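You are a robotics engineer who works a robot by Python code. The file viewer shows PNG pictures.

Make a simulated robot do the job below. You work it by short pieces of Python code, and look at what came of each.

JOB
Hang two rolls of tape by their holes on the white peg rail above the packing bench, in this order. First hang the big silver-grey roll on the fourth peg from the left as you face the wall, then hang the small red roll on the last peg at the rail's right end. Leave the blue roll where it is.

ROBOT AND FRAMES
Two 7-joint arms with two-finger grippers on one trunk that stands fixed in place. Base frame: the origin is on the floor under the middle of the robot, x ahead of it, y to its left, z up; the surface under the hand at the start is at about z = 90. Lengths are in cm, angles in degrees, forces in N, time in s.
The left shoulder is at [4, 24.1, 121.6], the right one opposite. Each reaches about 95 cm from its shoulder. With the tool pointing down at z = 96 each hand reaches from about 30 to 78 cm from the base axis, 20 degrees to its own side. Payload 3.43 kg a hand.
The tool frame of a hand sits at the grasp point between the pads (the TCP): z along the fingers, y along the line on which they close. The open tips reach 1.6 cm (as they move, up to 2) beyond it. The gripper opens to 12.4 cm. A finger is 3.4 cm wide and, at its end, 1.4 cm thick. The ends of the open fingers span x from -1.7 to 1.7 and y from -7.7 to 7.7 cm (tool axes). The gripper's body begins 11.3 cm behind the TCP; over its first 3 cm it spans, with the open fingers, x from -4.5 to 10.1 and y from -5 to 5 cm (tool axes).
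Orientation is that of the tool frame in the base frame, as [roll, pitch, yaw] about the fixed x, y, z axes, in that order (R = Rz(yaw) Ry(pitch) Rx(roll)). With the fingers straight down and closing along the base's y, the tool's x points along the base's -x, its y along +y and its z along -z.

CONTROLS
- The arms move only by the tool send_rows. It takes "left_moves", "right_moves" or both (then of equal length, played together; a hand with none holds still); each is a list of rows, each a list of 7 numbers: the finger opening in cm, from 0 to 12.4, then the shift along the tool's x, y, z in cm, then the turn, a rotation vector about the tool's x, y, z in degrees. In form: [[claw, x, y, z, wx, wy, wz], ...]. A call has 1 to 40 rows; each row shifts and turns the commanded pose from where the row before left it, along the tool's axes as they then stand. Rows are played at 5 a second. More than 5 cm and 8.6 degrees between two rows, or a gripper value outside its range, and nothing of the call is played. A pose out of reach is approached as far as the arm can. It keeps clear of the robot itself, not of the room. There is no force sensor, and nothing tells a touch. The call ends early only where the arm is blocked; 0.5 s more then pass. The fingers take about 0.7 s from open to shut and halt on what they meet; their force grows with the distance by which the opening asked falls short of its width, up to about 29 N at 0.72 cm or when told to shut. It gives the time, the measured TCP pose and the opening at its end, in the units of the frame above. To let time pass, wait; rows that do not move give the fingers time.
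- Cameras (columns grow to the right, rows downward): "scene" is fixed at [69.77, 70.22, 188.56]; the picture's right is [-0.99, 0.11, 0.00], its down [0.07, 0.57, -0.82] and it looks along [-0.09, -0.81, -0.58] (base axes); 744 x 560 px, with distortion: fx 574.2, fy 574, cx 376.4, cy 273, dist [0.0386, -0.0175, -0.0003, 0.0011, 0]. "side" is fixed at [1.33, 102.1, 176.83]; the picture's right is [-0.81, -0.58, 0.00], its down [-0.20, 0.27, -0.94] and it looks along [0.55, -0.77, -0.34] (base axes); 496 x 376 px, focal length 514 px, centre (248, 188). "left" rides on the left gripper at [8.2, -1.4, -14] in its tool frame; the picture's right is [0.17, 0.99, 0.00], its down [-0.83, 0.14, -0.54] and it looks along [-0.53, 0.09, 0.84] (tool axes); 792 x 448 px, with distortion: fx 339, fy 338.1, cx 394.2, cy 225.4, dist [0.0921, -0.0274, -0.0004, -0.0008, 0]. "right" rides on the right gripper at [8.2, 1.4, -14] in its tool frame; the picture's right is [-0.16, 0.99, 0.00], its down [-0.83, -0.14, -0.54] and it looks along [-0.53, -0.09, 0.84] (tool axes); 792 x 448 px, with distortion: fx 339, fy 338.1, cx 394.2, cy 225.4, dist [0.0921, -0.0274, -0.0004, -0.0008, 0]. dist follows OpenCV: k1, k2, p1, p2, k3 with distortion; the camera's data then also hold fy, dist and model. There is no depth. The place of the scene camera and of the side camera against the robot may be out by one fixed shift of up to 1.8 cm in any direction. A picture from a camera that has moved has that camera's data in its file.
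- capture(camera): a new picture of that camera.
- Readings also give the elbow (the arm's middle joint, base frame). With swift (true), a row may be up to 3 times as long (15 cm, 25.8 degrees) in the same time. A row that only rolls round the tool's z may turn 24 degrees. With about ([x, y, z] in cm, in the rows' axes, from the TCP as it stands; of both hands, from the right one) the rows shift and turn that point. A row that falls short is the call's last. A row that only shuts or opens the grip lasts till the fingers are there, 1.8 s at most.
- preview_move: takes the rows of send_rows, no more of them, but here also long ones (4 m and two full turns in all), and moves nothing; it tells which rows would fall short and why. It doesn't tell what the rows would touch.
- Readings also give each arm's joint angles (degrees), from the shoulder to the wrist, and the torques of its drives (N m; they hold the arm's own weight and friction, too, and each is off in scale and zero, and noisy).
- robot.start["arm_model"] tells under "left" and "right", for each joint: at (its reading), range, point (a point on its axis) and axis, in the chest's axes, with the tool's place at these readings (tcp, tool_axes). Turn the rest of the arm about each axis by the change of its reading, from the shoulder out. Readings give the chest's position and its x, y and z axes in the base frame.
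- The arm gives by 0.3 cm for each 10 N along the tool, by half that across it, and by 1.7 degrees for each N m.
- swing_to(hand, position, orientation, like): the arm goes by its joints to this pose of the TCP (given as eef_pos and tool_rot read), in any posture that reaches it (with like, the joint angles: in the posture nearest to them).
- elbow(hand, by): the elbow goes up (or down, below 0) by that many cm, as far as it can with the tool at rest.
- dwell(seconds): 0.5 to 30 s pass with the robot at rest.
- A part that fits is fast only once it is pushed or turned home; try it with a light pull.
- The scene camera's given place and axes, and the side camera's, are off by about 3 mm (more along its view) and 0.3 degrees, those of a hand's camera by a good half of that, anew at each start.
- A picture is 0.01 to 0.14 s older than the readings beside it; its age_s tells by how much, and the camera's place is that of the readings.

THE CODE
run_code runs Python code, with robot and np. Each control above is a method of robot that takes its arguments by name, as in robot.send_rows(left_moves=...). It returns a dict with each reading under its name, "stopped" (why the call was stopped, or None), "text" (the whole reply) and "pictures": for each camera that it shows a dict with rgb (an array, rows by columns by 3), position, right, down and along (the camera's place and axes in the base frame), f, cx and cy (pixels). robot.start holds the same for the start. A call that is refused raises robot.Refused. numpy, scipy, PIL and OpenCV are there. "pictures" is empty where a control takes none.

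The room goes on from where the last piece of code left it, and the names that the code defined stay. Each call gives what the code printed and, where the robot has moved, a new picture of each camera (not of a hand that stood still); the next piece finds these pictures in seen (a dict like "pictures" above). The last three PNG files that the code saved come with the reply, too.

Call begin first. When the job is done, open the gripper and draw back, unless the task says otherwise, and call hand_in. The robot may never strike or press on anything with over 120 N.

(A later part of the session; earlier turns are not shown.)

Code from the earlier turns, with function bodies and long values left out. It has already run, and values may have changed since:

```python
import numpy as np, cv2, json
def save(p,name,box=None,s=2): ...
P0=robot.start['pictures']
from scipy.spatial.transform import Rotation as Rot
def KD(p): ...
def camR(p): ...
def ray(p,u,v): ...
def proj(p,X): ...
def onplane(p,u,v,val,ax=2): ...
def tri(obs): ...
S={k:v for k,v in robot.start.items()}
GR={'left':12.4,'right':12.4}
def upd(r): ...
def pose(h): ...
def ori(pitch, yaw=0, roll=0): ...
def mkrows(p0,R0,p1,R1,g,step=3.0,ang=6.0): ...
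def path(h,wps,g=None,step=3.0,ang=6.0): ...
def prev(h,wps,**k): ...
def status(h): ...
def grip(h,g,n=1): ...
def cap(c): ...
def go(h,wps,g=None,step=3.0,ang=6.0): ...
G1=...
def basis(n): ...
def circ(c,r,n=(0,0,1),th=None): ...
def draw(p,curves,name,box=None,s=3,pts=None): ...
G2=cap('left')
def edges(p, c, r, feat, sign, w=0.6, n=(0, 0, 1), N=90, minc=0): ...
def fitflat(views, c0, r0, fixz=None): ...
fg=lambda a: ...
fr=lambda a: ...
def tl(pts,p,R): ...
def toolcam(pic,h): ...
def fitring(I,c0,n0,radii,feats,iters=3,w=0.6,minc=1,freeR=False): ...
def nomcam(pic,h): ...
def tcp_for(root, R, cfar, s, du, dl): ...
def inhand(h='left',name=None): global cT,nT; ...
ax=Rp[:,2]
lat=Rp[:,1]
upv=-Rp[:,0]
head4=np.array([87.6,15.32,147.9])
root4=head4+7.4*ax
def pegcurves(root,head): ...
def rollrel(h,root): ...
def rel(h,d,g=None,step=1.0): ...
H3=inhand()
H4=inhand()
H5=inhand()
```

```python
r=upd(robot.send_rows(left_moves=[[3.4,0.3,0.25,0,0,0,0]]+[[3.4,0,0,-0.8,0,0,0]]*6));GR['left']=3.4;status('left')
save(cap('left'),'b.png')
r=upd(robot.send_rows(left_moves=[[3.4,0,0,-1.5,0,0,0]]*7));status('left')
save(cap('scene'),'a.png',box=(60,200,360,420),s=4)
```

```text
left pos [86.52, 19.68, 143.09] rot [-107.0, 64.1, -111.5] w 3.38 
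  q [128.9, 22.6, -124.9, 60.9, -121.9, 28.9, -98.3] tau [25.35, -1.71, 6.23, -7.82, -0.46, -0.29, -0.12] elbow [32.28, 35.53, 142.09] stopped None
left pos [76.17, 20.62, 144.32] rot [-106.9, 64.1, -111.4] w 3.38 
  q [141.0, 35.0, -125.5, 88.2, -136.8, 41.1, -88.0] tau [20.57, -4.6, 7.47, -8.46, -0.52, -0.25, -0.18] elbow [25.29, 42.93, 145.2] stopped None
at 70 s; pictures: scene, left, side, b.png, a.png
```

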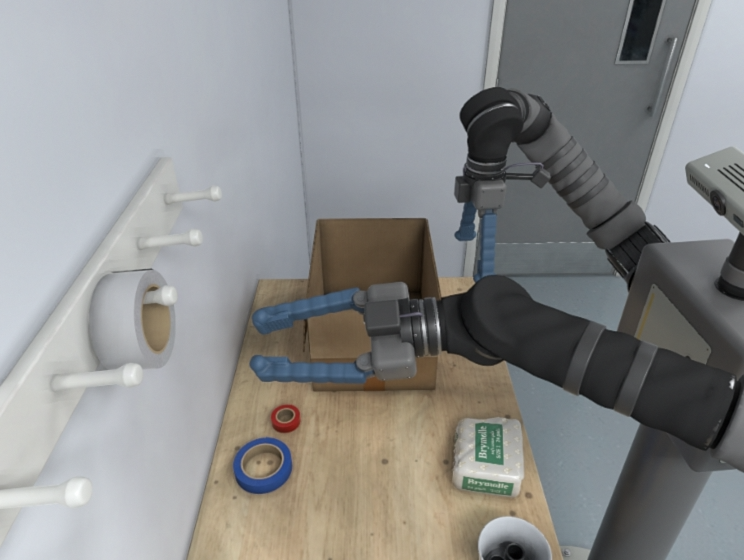

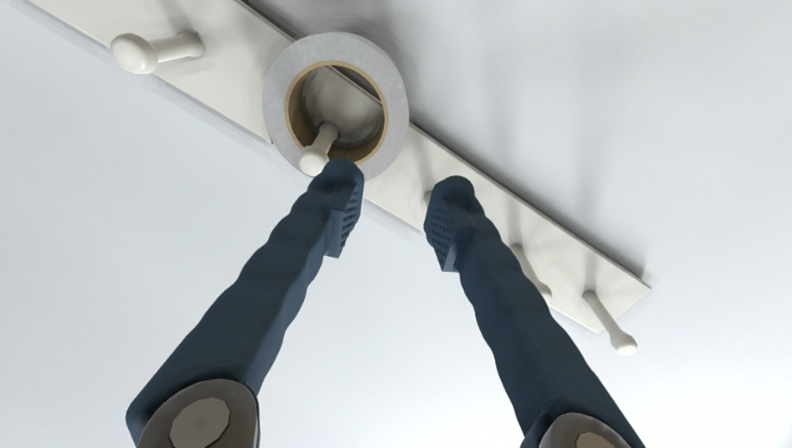

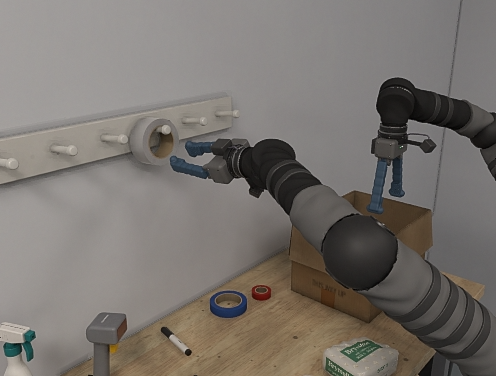

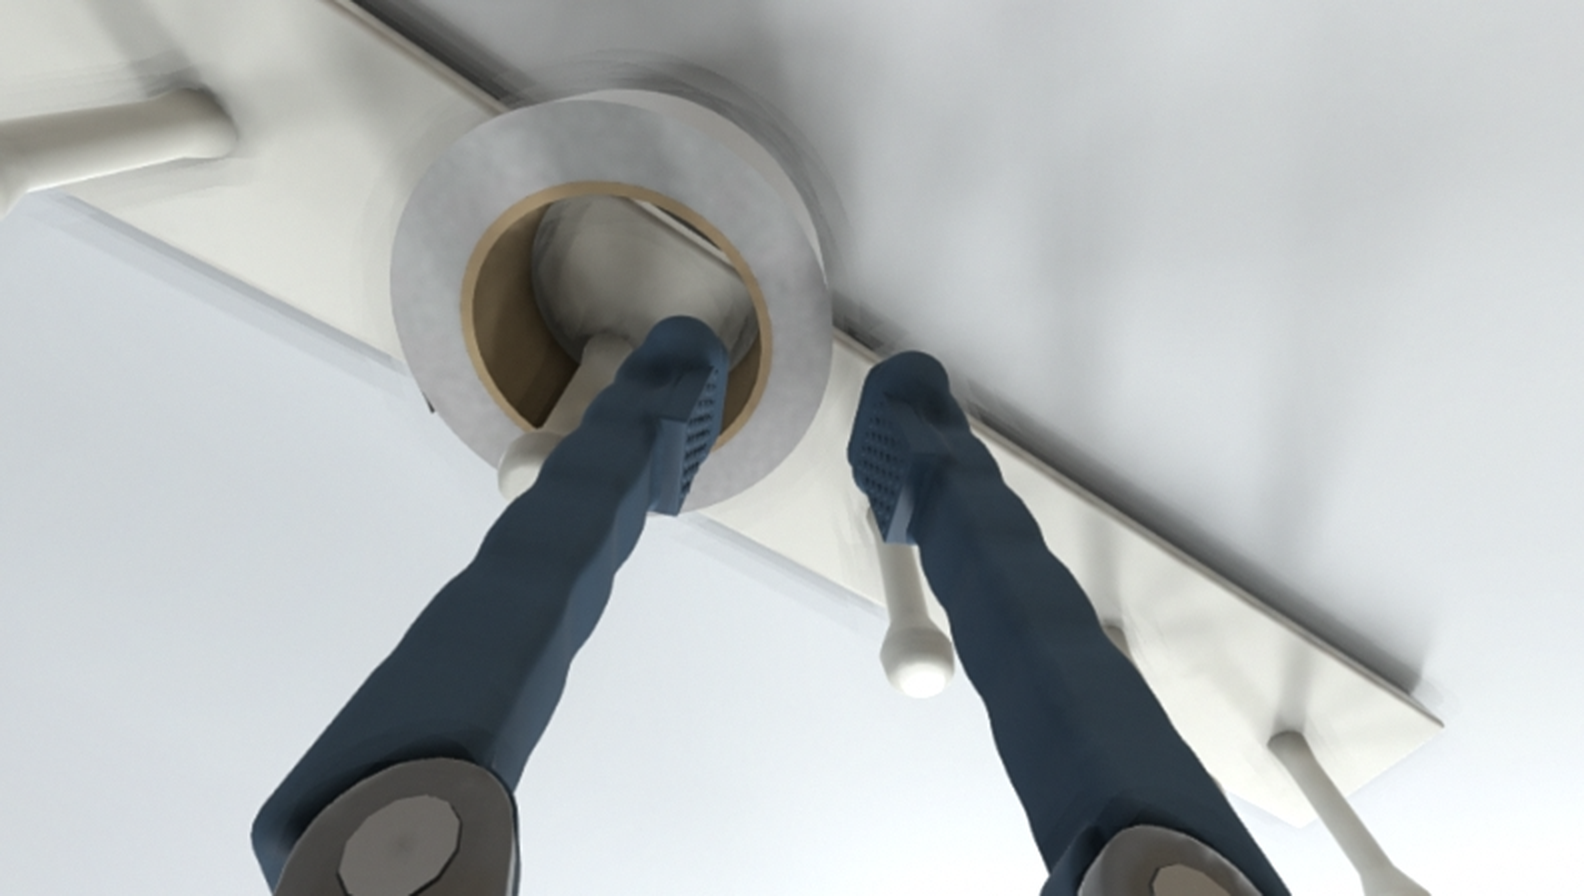

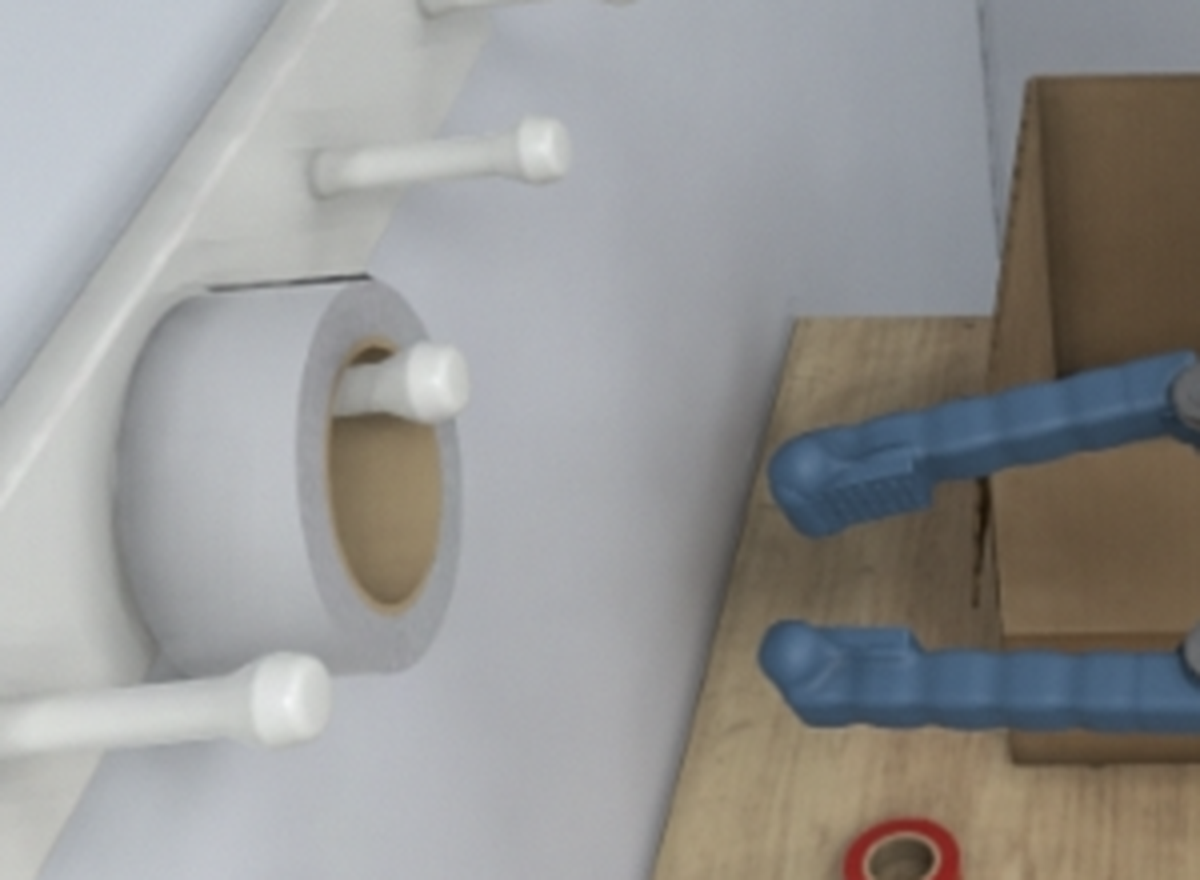

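```python
r=go('left',[([60,26,142],ori(75,-5,-20)),([45,36,138],ori(65,-10,-20))],g=3.4)
s0,r0,l0,d0=P0['scene'],P0['right'],P0['left'],P0['side']
off=np.array([0.15,-0.55,-0.6])
def sh(p): q=dict(p);q['position']=p['position']+off;return q
print('top far',tri([(sh(s0),615/2,617/2),(r0,745/2,697/2),(sh(d0),880/3,662/3)]))
print('top near',tri([(sh(s0),883/2,615/2),(r0,683/2,335/2)]))
print('flap far',tri([(sh(s0),622/2,716/2),(r0,770/2,578/2),(sh(d0),868/3,778/3),(l0,78,289)]))
print('flap near',tri([(sh(s0),876/2,713/2),(r0,733/2,262/2),(l0,31,143)]))
print('bottom',tri([(sh(s0),626/2,780/2),(l0,118,253)]),tri([(sh(s0),871/2,778/2),(l0,88,112),(r0,720/2,212/2)]))
print('red',tri([(G1,258/2,101/2),(G2,297/2,279/2),(r0,842/2,541/2)]))
for pt,yw in [(15,0),(20,-10),(20,-25),(25,-25),(30,-25),(25,-10)]:
    print(pt,yw,end=': ')
    prev('right',[([45,-10,131],ori(0,0,90)),([50,-8,131],ori(10,0,178)),([70,-9,120],ori(30,yw,180)),([79.3,-14.6,92.6],ori(pt,yw,180))])
```

```text
left pos [45.03, 36.0, 138.12] rot [-143.6, 58.4, -149.0] w 3.38 
  q [153.8, 84.6, -99.7, 127.8, -116.6, 90.1, -148.5] tau [7.61, -14.21, 5.78, -6.71, -0.49, -0.68, -0.18] elbow [7.17, 60.19, 127.36] stopped None
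top far (array([ 73.43, -22.52, 114.48]), array([0.05, 0.17, 0.12]))
top near (array([ 46.33, -19.99, 114.39]), array([0.08, 0.08]))
flap far (array([ 73.55, -21.39, 101.74]), array([0.09, 0.65, 0.3 , 1.01]))
flap near (array([ 46.71, -18.41, 102.31]), array([0.17, 0.16, 0.02]))
bottom (array([ 73.86, -22.89,  90.35]), array([0.09, 0.09])) (array([ 46.24, -20.1 ,  90.49]), array([0.18, 0.08, 0.16]))
red (array([ 79.92, -14.94,  91.85]), array([0.08, 0.24, 0.16]))
15 0: every row is in reach
20 -10: every row is in reach
20 -25: every row is in reach
25 -25: every row is in reach
30 -25: every row is in reach
25 -10: every row is in reach
at 73 s; pictures: scene, left, side
```

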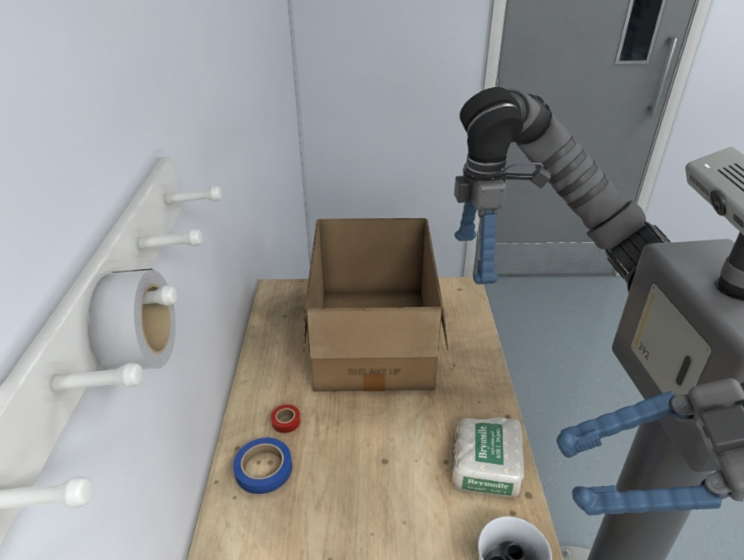

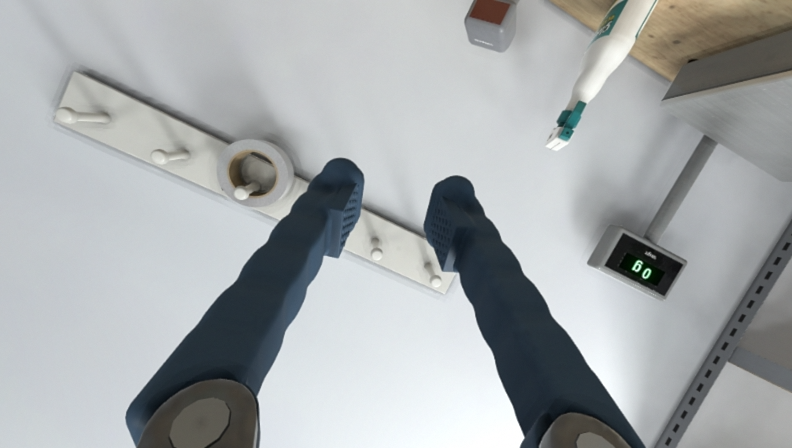

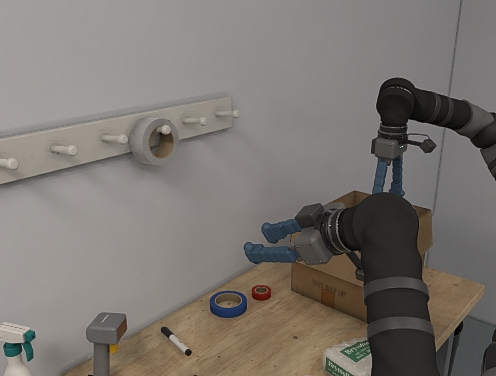

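```python
AM=robot.start['arm_model']
def fk(h,q):
    m=AM[h];T=np.eye(4);pts=[]
    for a0,qi,pt,axx in zip(m['at'],q,m['point'],m['axis']):
        pt=np.array(pt);axx=np.array(axx)/np.linalg.norm(axx)
        pts.append(T[:3,:3]@pt+T[:3,3])
        Rj=Rot.from_rotvec(axx*np.radians(qi-a0)).as_matrix();Tj=np.eye(4);Tj[:3,:3]=Rj;Tj[:3,3]=pt-Rj@pt;T=T@Tj
    pts.append(T[:3,:3]@np.array(m['tcp'])+T[:3,3])
    return np.array(pts)+[0,0,121.56]
BA=np.array([73.45,-22.5,114.5]);BB=np.array([46.3,-20,114.5]);bd=np.array([-0.1,-0.995,0])*38
tt=np.linspace(0,1,30)[:,None]
BOX=np.vstack([BA+(BB-BA)*tt,BB+bd*tt,BA+bd*tt]+[ (BA+(BB-BA)*tt)+np.array([.15,1.6,-12.4])*k for k in(.33,.66,1)])
def clear(h='right'):
    P=fk(h,S[h+'_joint angles']);out=[]
    for a,b in [(1,3),(3,4),(4,5),(5,7)]:
        seg=P[a]+(P[b]-P[a])*tt;out.append(round(float(np.linalg.norm(seg[:,None]-BOX[None],axis=2).min()),1))
    print('   axis-to-box: upper, elbow, forearm, hand',out,'elbow',P[3],'wrist',P[5],'tcp',P[7])
Rr=ori(25,-25,180)
r=go('right',[([45,-10,131],ori(0,0,90)),([50,-8,131],ori(10,0,178)),([70,-9,122],ori(25,-25,180))],g=8.0,ang=8);clear()
r=go('right',[([76,-13,110],Rr)]);clear()
RR1=cap('right');save(RR1,'a.png')
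```

```text
right pos [69.73, -9.05, 121.83] rot [179.6, -24.8, -24.9] w 7.97 
  q [112.8, 10.3, -92.1, 59.3, -135.8, 118.5, 31.4] tau [25.76, 1.76, 8.63, -2.5, -0.34, -0.48, -0.11] elbow [37.76, -27.34, 135.38] stopped None
   axis-to-box: upper, elbow, forearm, hand [22.5, 22.5, 24.5, 15.0] elbow [ 37.78 -27.61 135.64] wrist [ 60.46  -4.56 144.1 ] tcp [ 69.74  -9.01 121.87]
right pos [76.29, -12.81, 110.15] rot [-179.8, -25.1, -25.1] w 7.97 
  q [100.3, 11.0, -91.6, 52.2, -137.7, 103.9, 33.4] tau [28.13, 1.25, 7.95, -0.58, -0.36, -0.46, -0.07] elbow [40.02, -27.9, 127.62] stopped None
   axis-to-box: upper, elbow, forearm, hand [14.6, 14.2, 15.4, 9.6] elbow [ 39.98 -28.05 128.01] wrist [ 66.75  -8.5  132.19] tcp [ 76.23 -12.79 110.01]
at 81 s; pictures: scene, right, side, a.png
```

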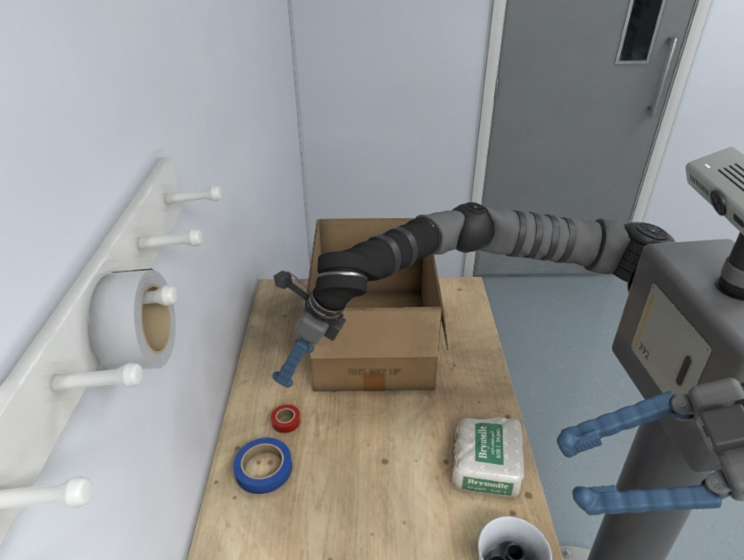

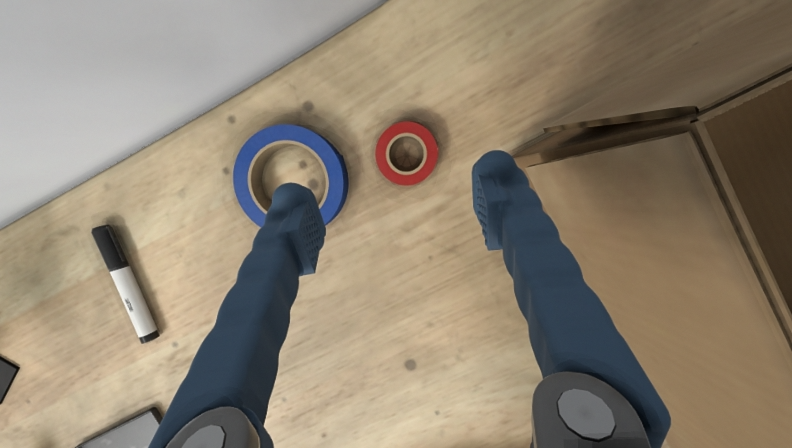

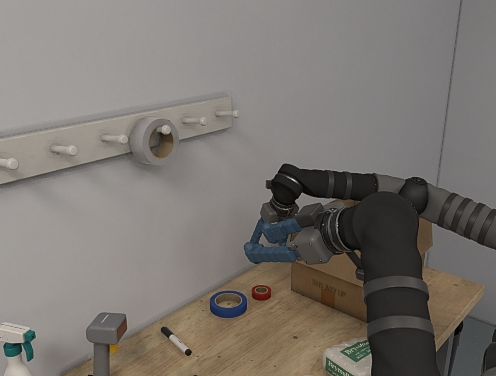

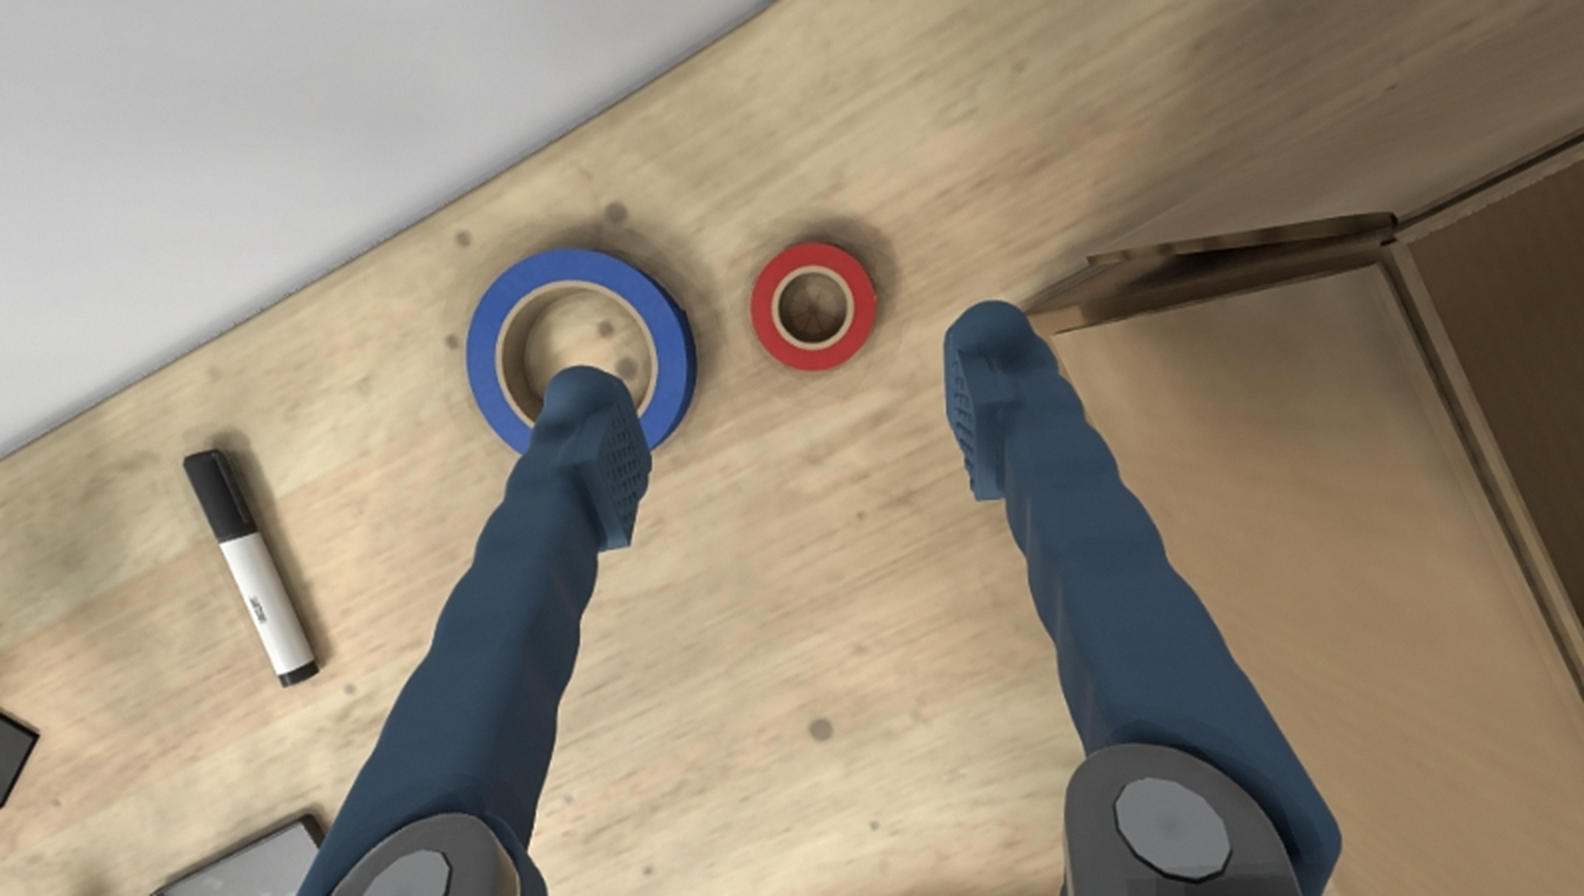

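```python
r=upd(robot.elbow(hand='right',by=12));print([l for l in r['text'].split('\n') if 'elbow' in l]);status('right');clear()
r=go('right',[([78,-13.8,103],Rr)],step=1.5);clear()
RR2=cap('right');save(RR2,'a.png')
cr=np.array([79.7,-14.75,92.25]);rr_=[3.05,2.02]
for it in range(3):
    V=[]
    for p in (RR1,RR2):
        V+=[(p,edges(p,cr,rr_[0],fr,-1,w=.5),0),(p,edges(p,cr,rr_[1],fr,+1,w=.5),1)]
    V+=[(p,edges(p,cr,rr_[1],fr,+1,w=.5),1) for p in (G1,G2)]
    x,e=fitflat(V,cr,rr_);cr=x[:3];rr_=list(x[3:]);print(x,e)
for i in range(2): print(fitflat(V[2*i:2*i+2],cr,rr_,92.25))
```

```text
['left_elbow: [7.36, 60.4, 127.35]', 'right_elbow: [37.31, -23.32, 137.46]']
right pos [76.34, -12.85, 110.11] rot [-179.7, -25.3, -25.0] w 7.97 
  q [119.1, 1.9, -140.3, 52.3, -79.5, 74.6, 42.0] tau [28.53, 1.2, 4.87, -9.16, -0.26, -0.34, -0.17] elbow [37.31, -23.32, 137.46] stopped None
   axis-to-box: upper, elbow, forearm, hand [24.3, 22.8, 21.4, 9.6] elbow [ 37.21 -23.34 137.3 ] wrist [ 66.73  -8.51 132.23] tcp [ 76.28 -12.79 110.08]
right pos [77.86, -13.81, 103.01] rot [-180.0, -25.0, -25.0] w 7.97 
  q [107.0, 6.1, -125.8, 49.1, -99.4, 77.6, 44.0] tau [28.66, 1.65, 6.23, -6.07, -0.41, -0.4, -0.08] elbow [39.7, -25.58, 130.68] stopped None
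   axis-to-box: upper, elbow, forearm, hand [17.2, 15.6, 14.3, 8.4] elbow [ 39.62 -25.5  130.54] wrist [ 68.44  -9.43 125.23] tcp [ 77.83 -13.72 103.01]
[ 79.76 -14.92  92.18   3.04   2.01] 0.06738929655646597
[ 79.76 -14.92  92.19   3.04   2.01] 0.06276018059597388
[ 79.76 -14.92  92.19   3.04   2.01] 0.06291063462197322
(array([ 79.67, -15.04,  95.54,   3.05,   2.01]), np.float64(0.006722041007394042))
(array([ 79.77, -14.92, 952.26,   3.03,   2.  ]), np.float64(0.006695502251865215))
at 85 s; pictures: scene, right, side, a.png
```

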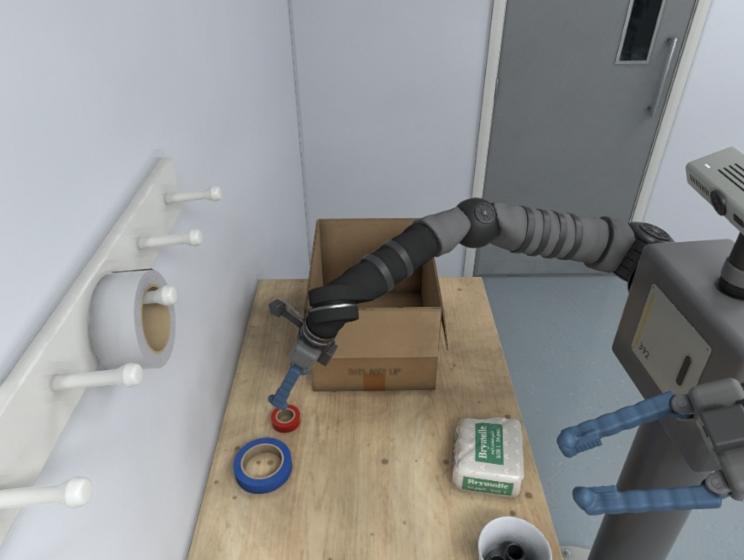

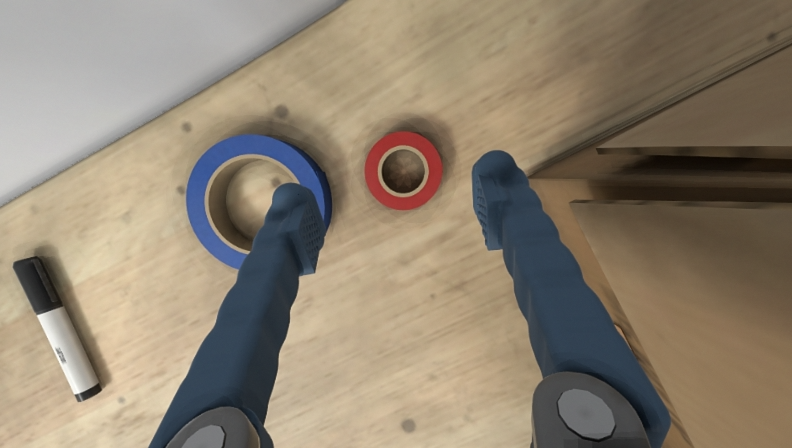

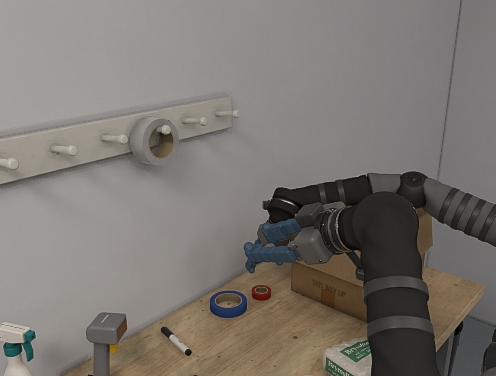

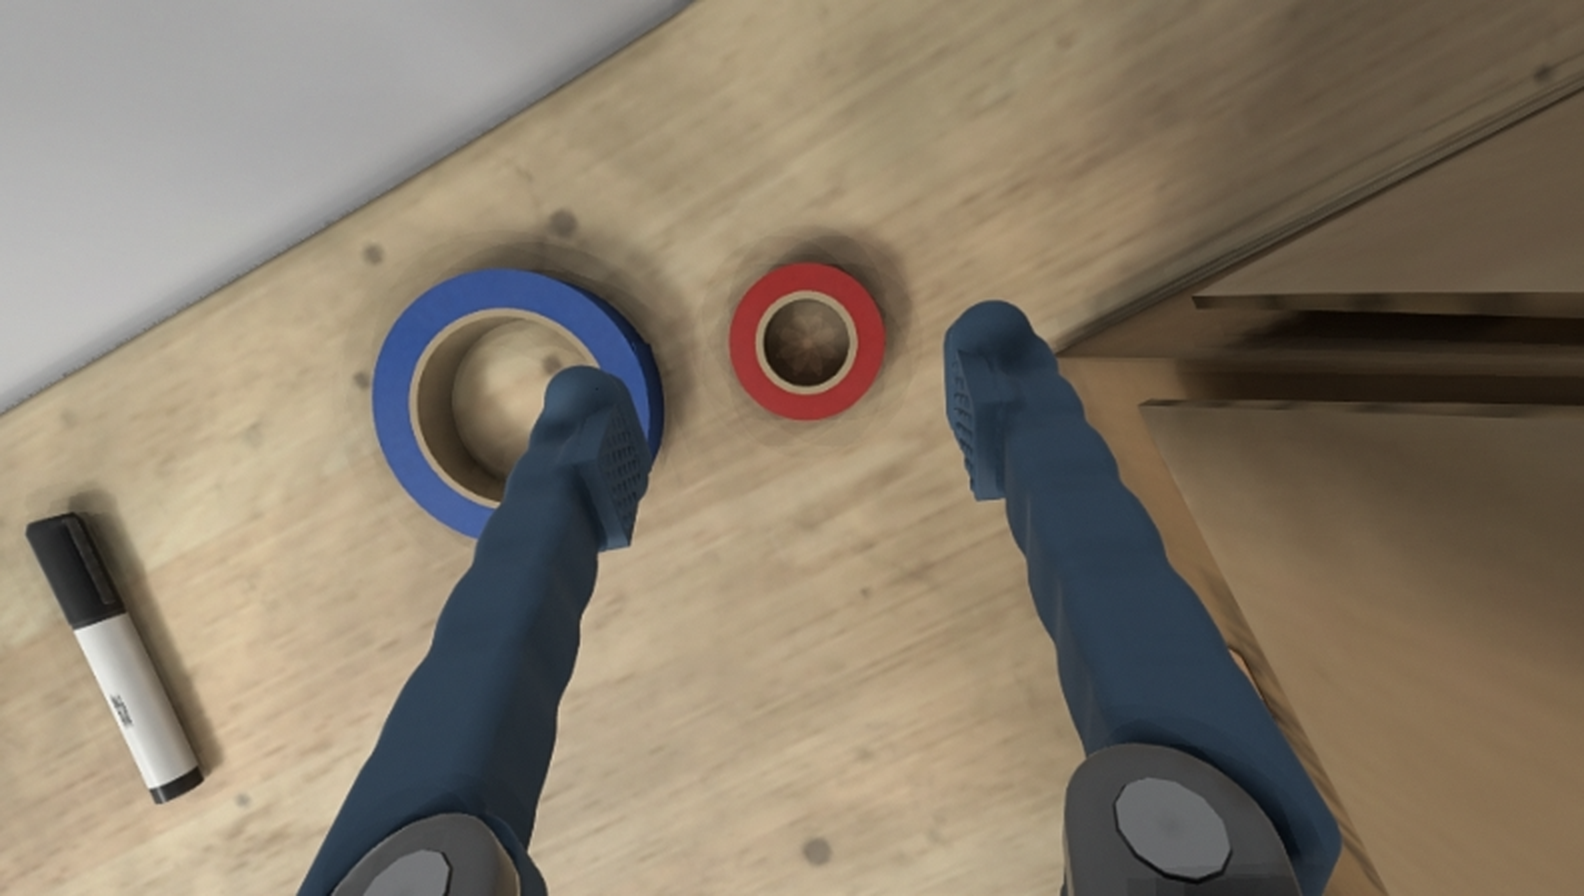

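```python
fw=np.array([np.cos(np.radians(-25)),np.sin(np.radians(-25)),0])
pr=np.array([79.77,-14.92,92.85])-0.2*fw
def eup(by=8):
    upd(robot.elbow(hand='right',by=by));print('   q',S['right_joint angles']);clear()
eup()
r=go('right',[(pr+[0,0,6.5],Rr)],g=7.6,step=2);clear()
eup()
r=go('right',[(pr+[0,0,3],Rr)],step=2);clear()
eup()
RR3=cap('right');T=nomcam(RR3,'right');p,R=pose('right')
c_,n_,e,pts=fitring(T,R.T@(cr-p),R.T@[0,0,-1],[3.04,2.01],[(fr,-1),(fr,1)],iters=3,w=.5);print(c_,n_,e,p+R@c_,R@n_)
draw(T,[circ(c_,3.04,n_),circ(c_,1.7,n_)],'a.png',s=2)
save(cap('scene'),'b.png',box=(220,180,540,470),s=4)
```

```text
q [112.1, 1.2, -142.6, 49.0, -78.7, 68.7, 43.8]
   axis-to-box: upper, elbow, forearm, hand [19.9, 17.7, 15.6, 8.4] elbow [ 38.9  -22.99 133.05] wrist [ 68.47  -9.49 125.29] tcp [ 77.89 -13.78 103.09]
right pos [79.6, -14.81, 99.55] rot [-179.9, -24.8, -24.8] w 7.55 
  q [104.2, 2.7, -134.3, 41.9, -88.9, 71.4, 41.2] tau [30.09, 1.74, 4.81, -6.95, -0.3, -0.36, -0.04] elbow [39.88, -23.47, 128.41] stopped None
   axis-to-box: upper, elbow, forearm, hand [15.1, 13.2, 11.7, 8.0] elbow [ 40.1  -23.62 128.45] wrist [ 70.17 -10.66 121.73] tcp [ 79.54 -14.98  99.51]
   q [104.4, 2.4, -135.0, 41.8, -88.0, 71.1, 41.1]
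   axis-to-box: upper, elbow, forearm, hand [15.2, 13.3, 11.8, 8.1] elbow [ 40.08 -23.45 128.55] wrist [ 70.16 -10.55 121.78] tcp [ 79.56 -14.86  99.57]
right pos [79.61, -15.07, 95.88] rot [179.6, -25.1, -25.2] w 7.55 
  q [99.1, 3.2, -128.9, 40.3, -96.9, 71.8, 43.2] tau [29.54, 0.29, 5.54, -6.35, -0.39, -0.4, -0.02] elbow [40.52, -23.77, 125.08] stopped None
   axis-to-box: upper, elbow, forearm, hand [12.2, 9.8, 8.5, 8.0] elbow [ 40.55 -23.74 125.43] wrist [ 70.29 -10.4  118.03] tcp [ 79.59 -14.99  95.83]
   q [100.4, 2.2, -133.7, 40.6, -91.3, 69.5, 43.5]
   axis-to-box: upper, elbow, forearm, hand [12.8, 10.3, 9.0, 8.0] elbow [ 40.47 -23.27 126.06] wrist [ 70.23 -10.39 117.99] tcp [ 79.56 -14.96  95.8 ]
[-1.49 -0.1   3.44] [-0.42  0.01  0.91] 0.0009215070717638607 [ 79.74 -15.04  92.13] [-0.   -0.02 -1.  ]
at 91 s; pictures: scene, right, side, a.png, b.png
```

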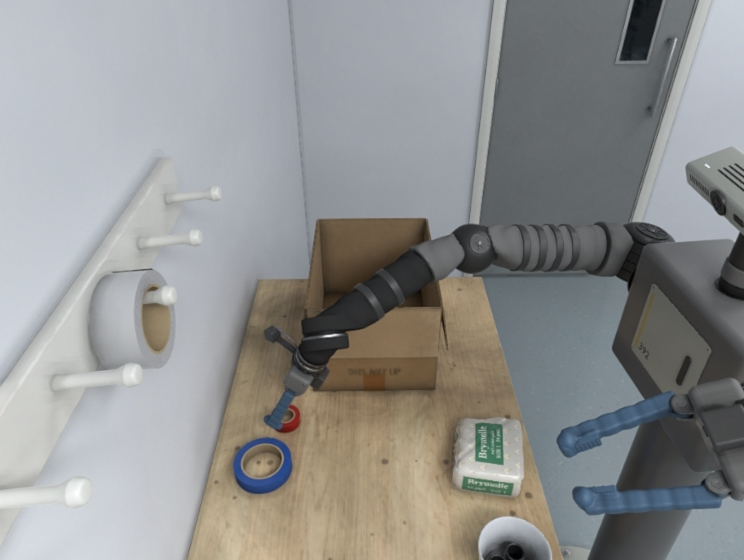

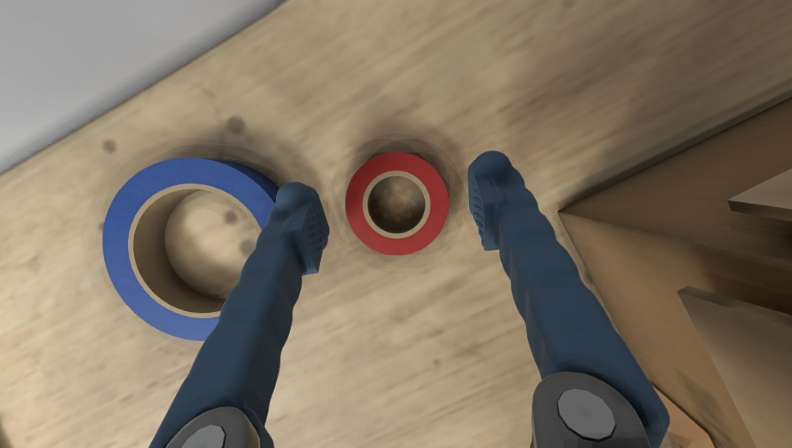

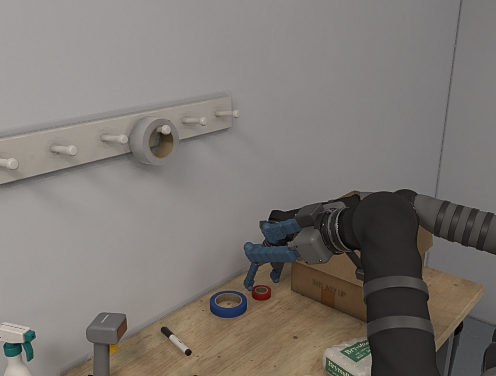

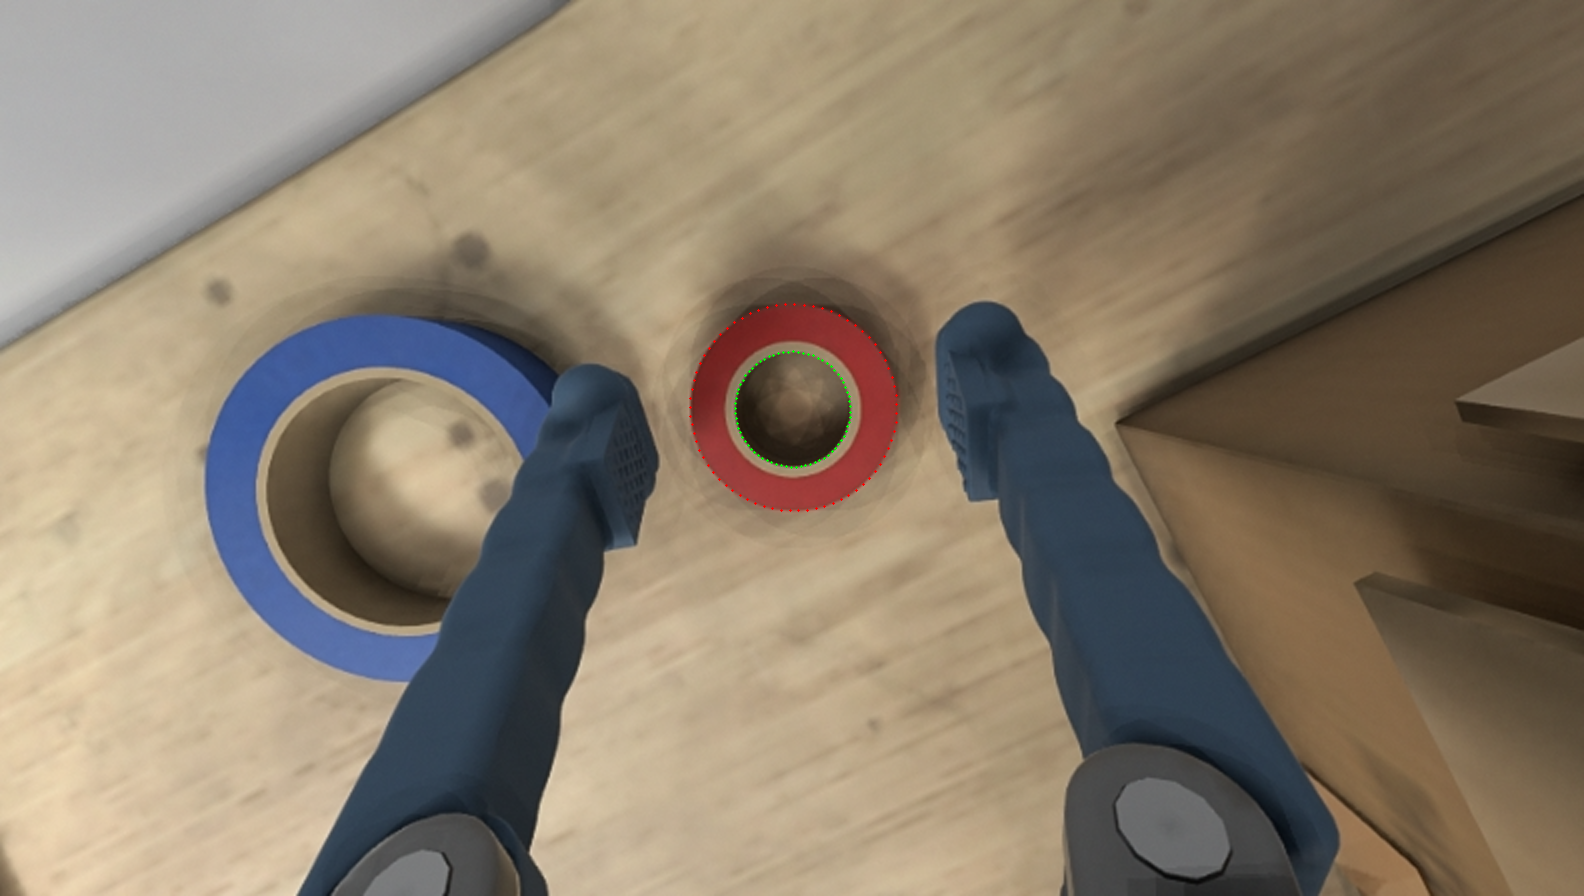

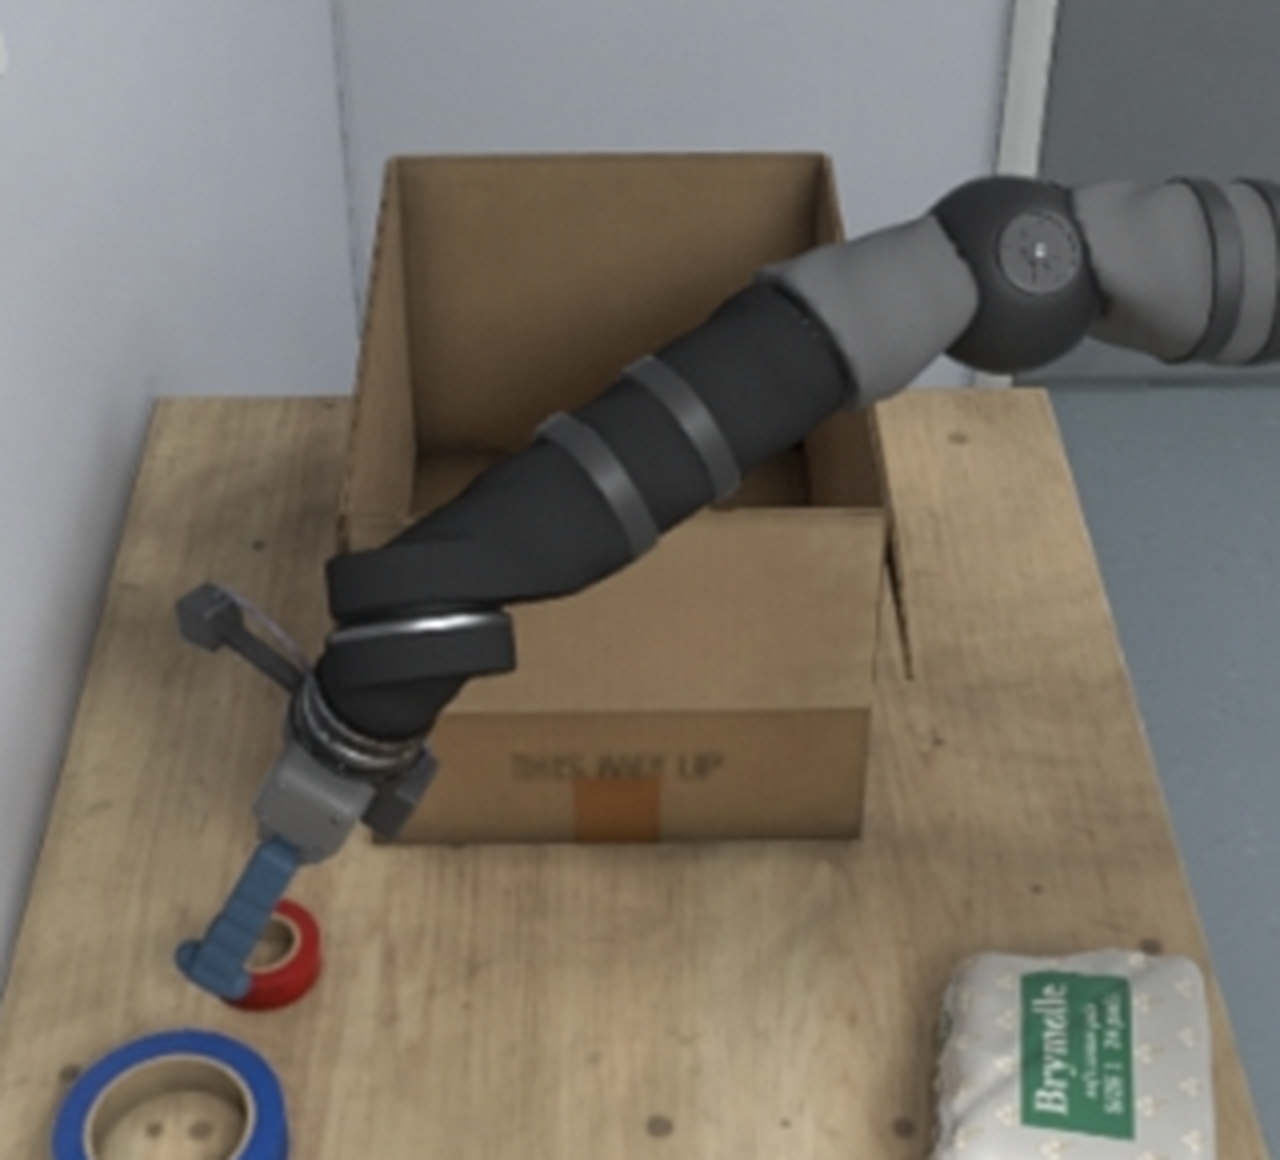

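```python
rel('right',[0.03,0.08,-1.6],step=1.6);clear();eup(5)
rel('right',[0,0,-1.4],step=0.7);clear()
RR4=cap('right');T=nomcam(RR4,'right');p,R=pose('right')
c_,n_,e,pts=fitring(T,R.T@(cr-p),R.T@[0,0,-1],[3.04,2.01],[(fr,-1),(fr,1)],iters=3,w=.5);print(c_,n_,e,p+R@c_,R@n_)
draw(T,[circ(c_,3.04,n_),circ(c_,1.7,n_)],'a.png',s=3,box=(150,80,650,360))
save(cap('scene'),'b.png',box=(230,360,350,470),s=8)
```

```text
right pos [79.78, -14.94, 94.06] rot [179.6, -25.1, -25.2] w 7.55 
  q [97.7, 2.0, -131.2, 38.4, -94.3, 69.9, 43.2] tau [29.47, 0.09, 5.07, -7.05, -0.25, -0.33, -0.08] elbow [40.54, -23.22, 124.42] stopped None
   axis-to-box: upper, elbow, forearm, hand [11.3, 8.6, 7.6, 8.1] elbow [ 40.63 -23.06 124.44] wrist [ 70.46 -10.33 116.37] tcp [ 79.72 -14.94  94.16]
   q [97.7, 2.0, -131.2, 38.4, -94.4, 69.8, 43.3]
   axis-to-box: upper, elbow, forearm, hand [11.3, 8.6, 7.6, 8.1] elbow [ 40.63 -23.06 124.44] wrist [ 70.46 -10.33 116.37] tcp [ 79.78 -14.95  94.18]
right pos [79.74, -14.79, 92.69] rot [179.5, -25.0, -25.2] w 7.55 
  q [95.7, 2.4, -128.4, 38.2, -98.0, 69.9, 44.1] tau [29.63, 0.11, 5.23, -5.99, -0.29, -0.37, -0.02] elbow [40.65, -23.15, 123.2] stopped None
   axis-to-box: upper, elbow, forearm, hand [10.2, 7.3, 6.3, 8.3] elbow [ 40.71 -23.21 123.28] wrist [ 70.34 -10.2  114.93] tcp [ 79.62 -14.77  92.72]
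[-0.26  0.07  0.7 ] [-0.41 -0.    0.91] 0.00026505540058363586 [ 79.76 -14.89  91.95] [ 0.01 -0.01 -1.  ]
at 95 s; pictures: scene, right, side, a.png, b.png
```

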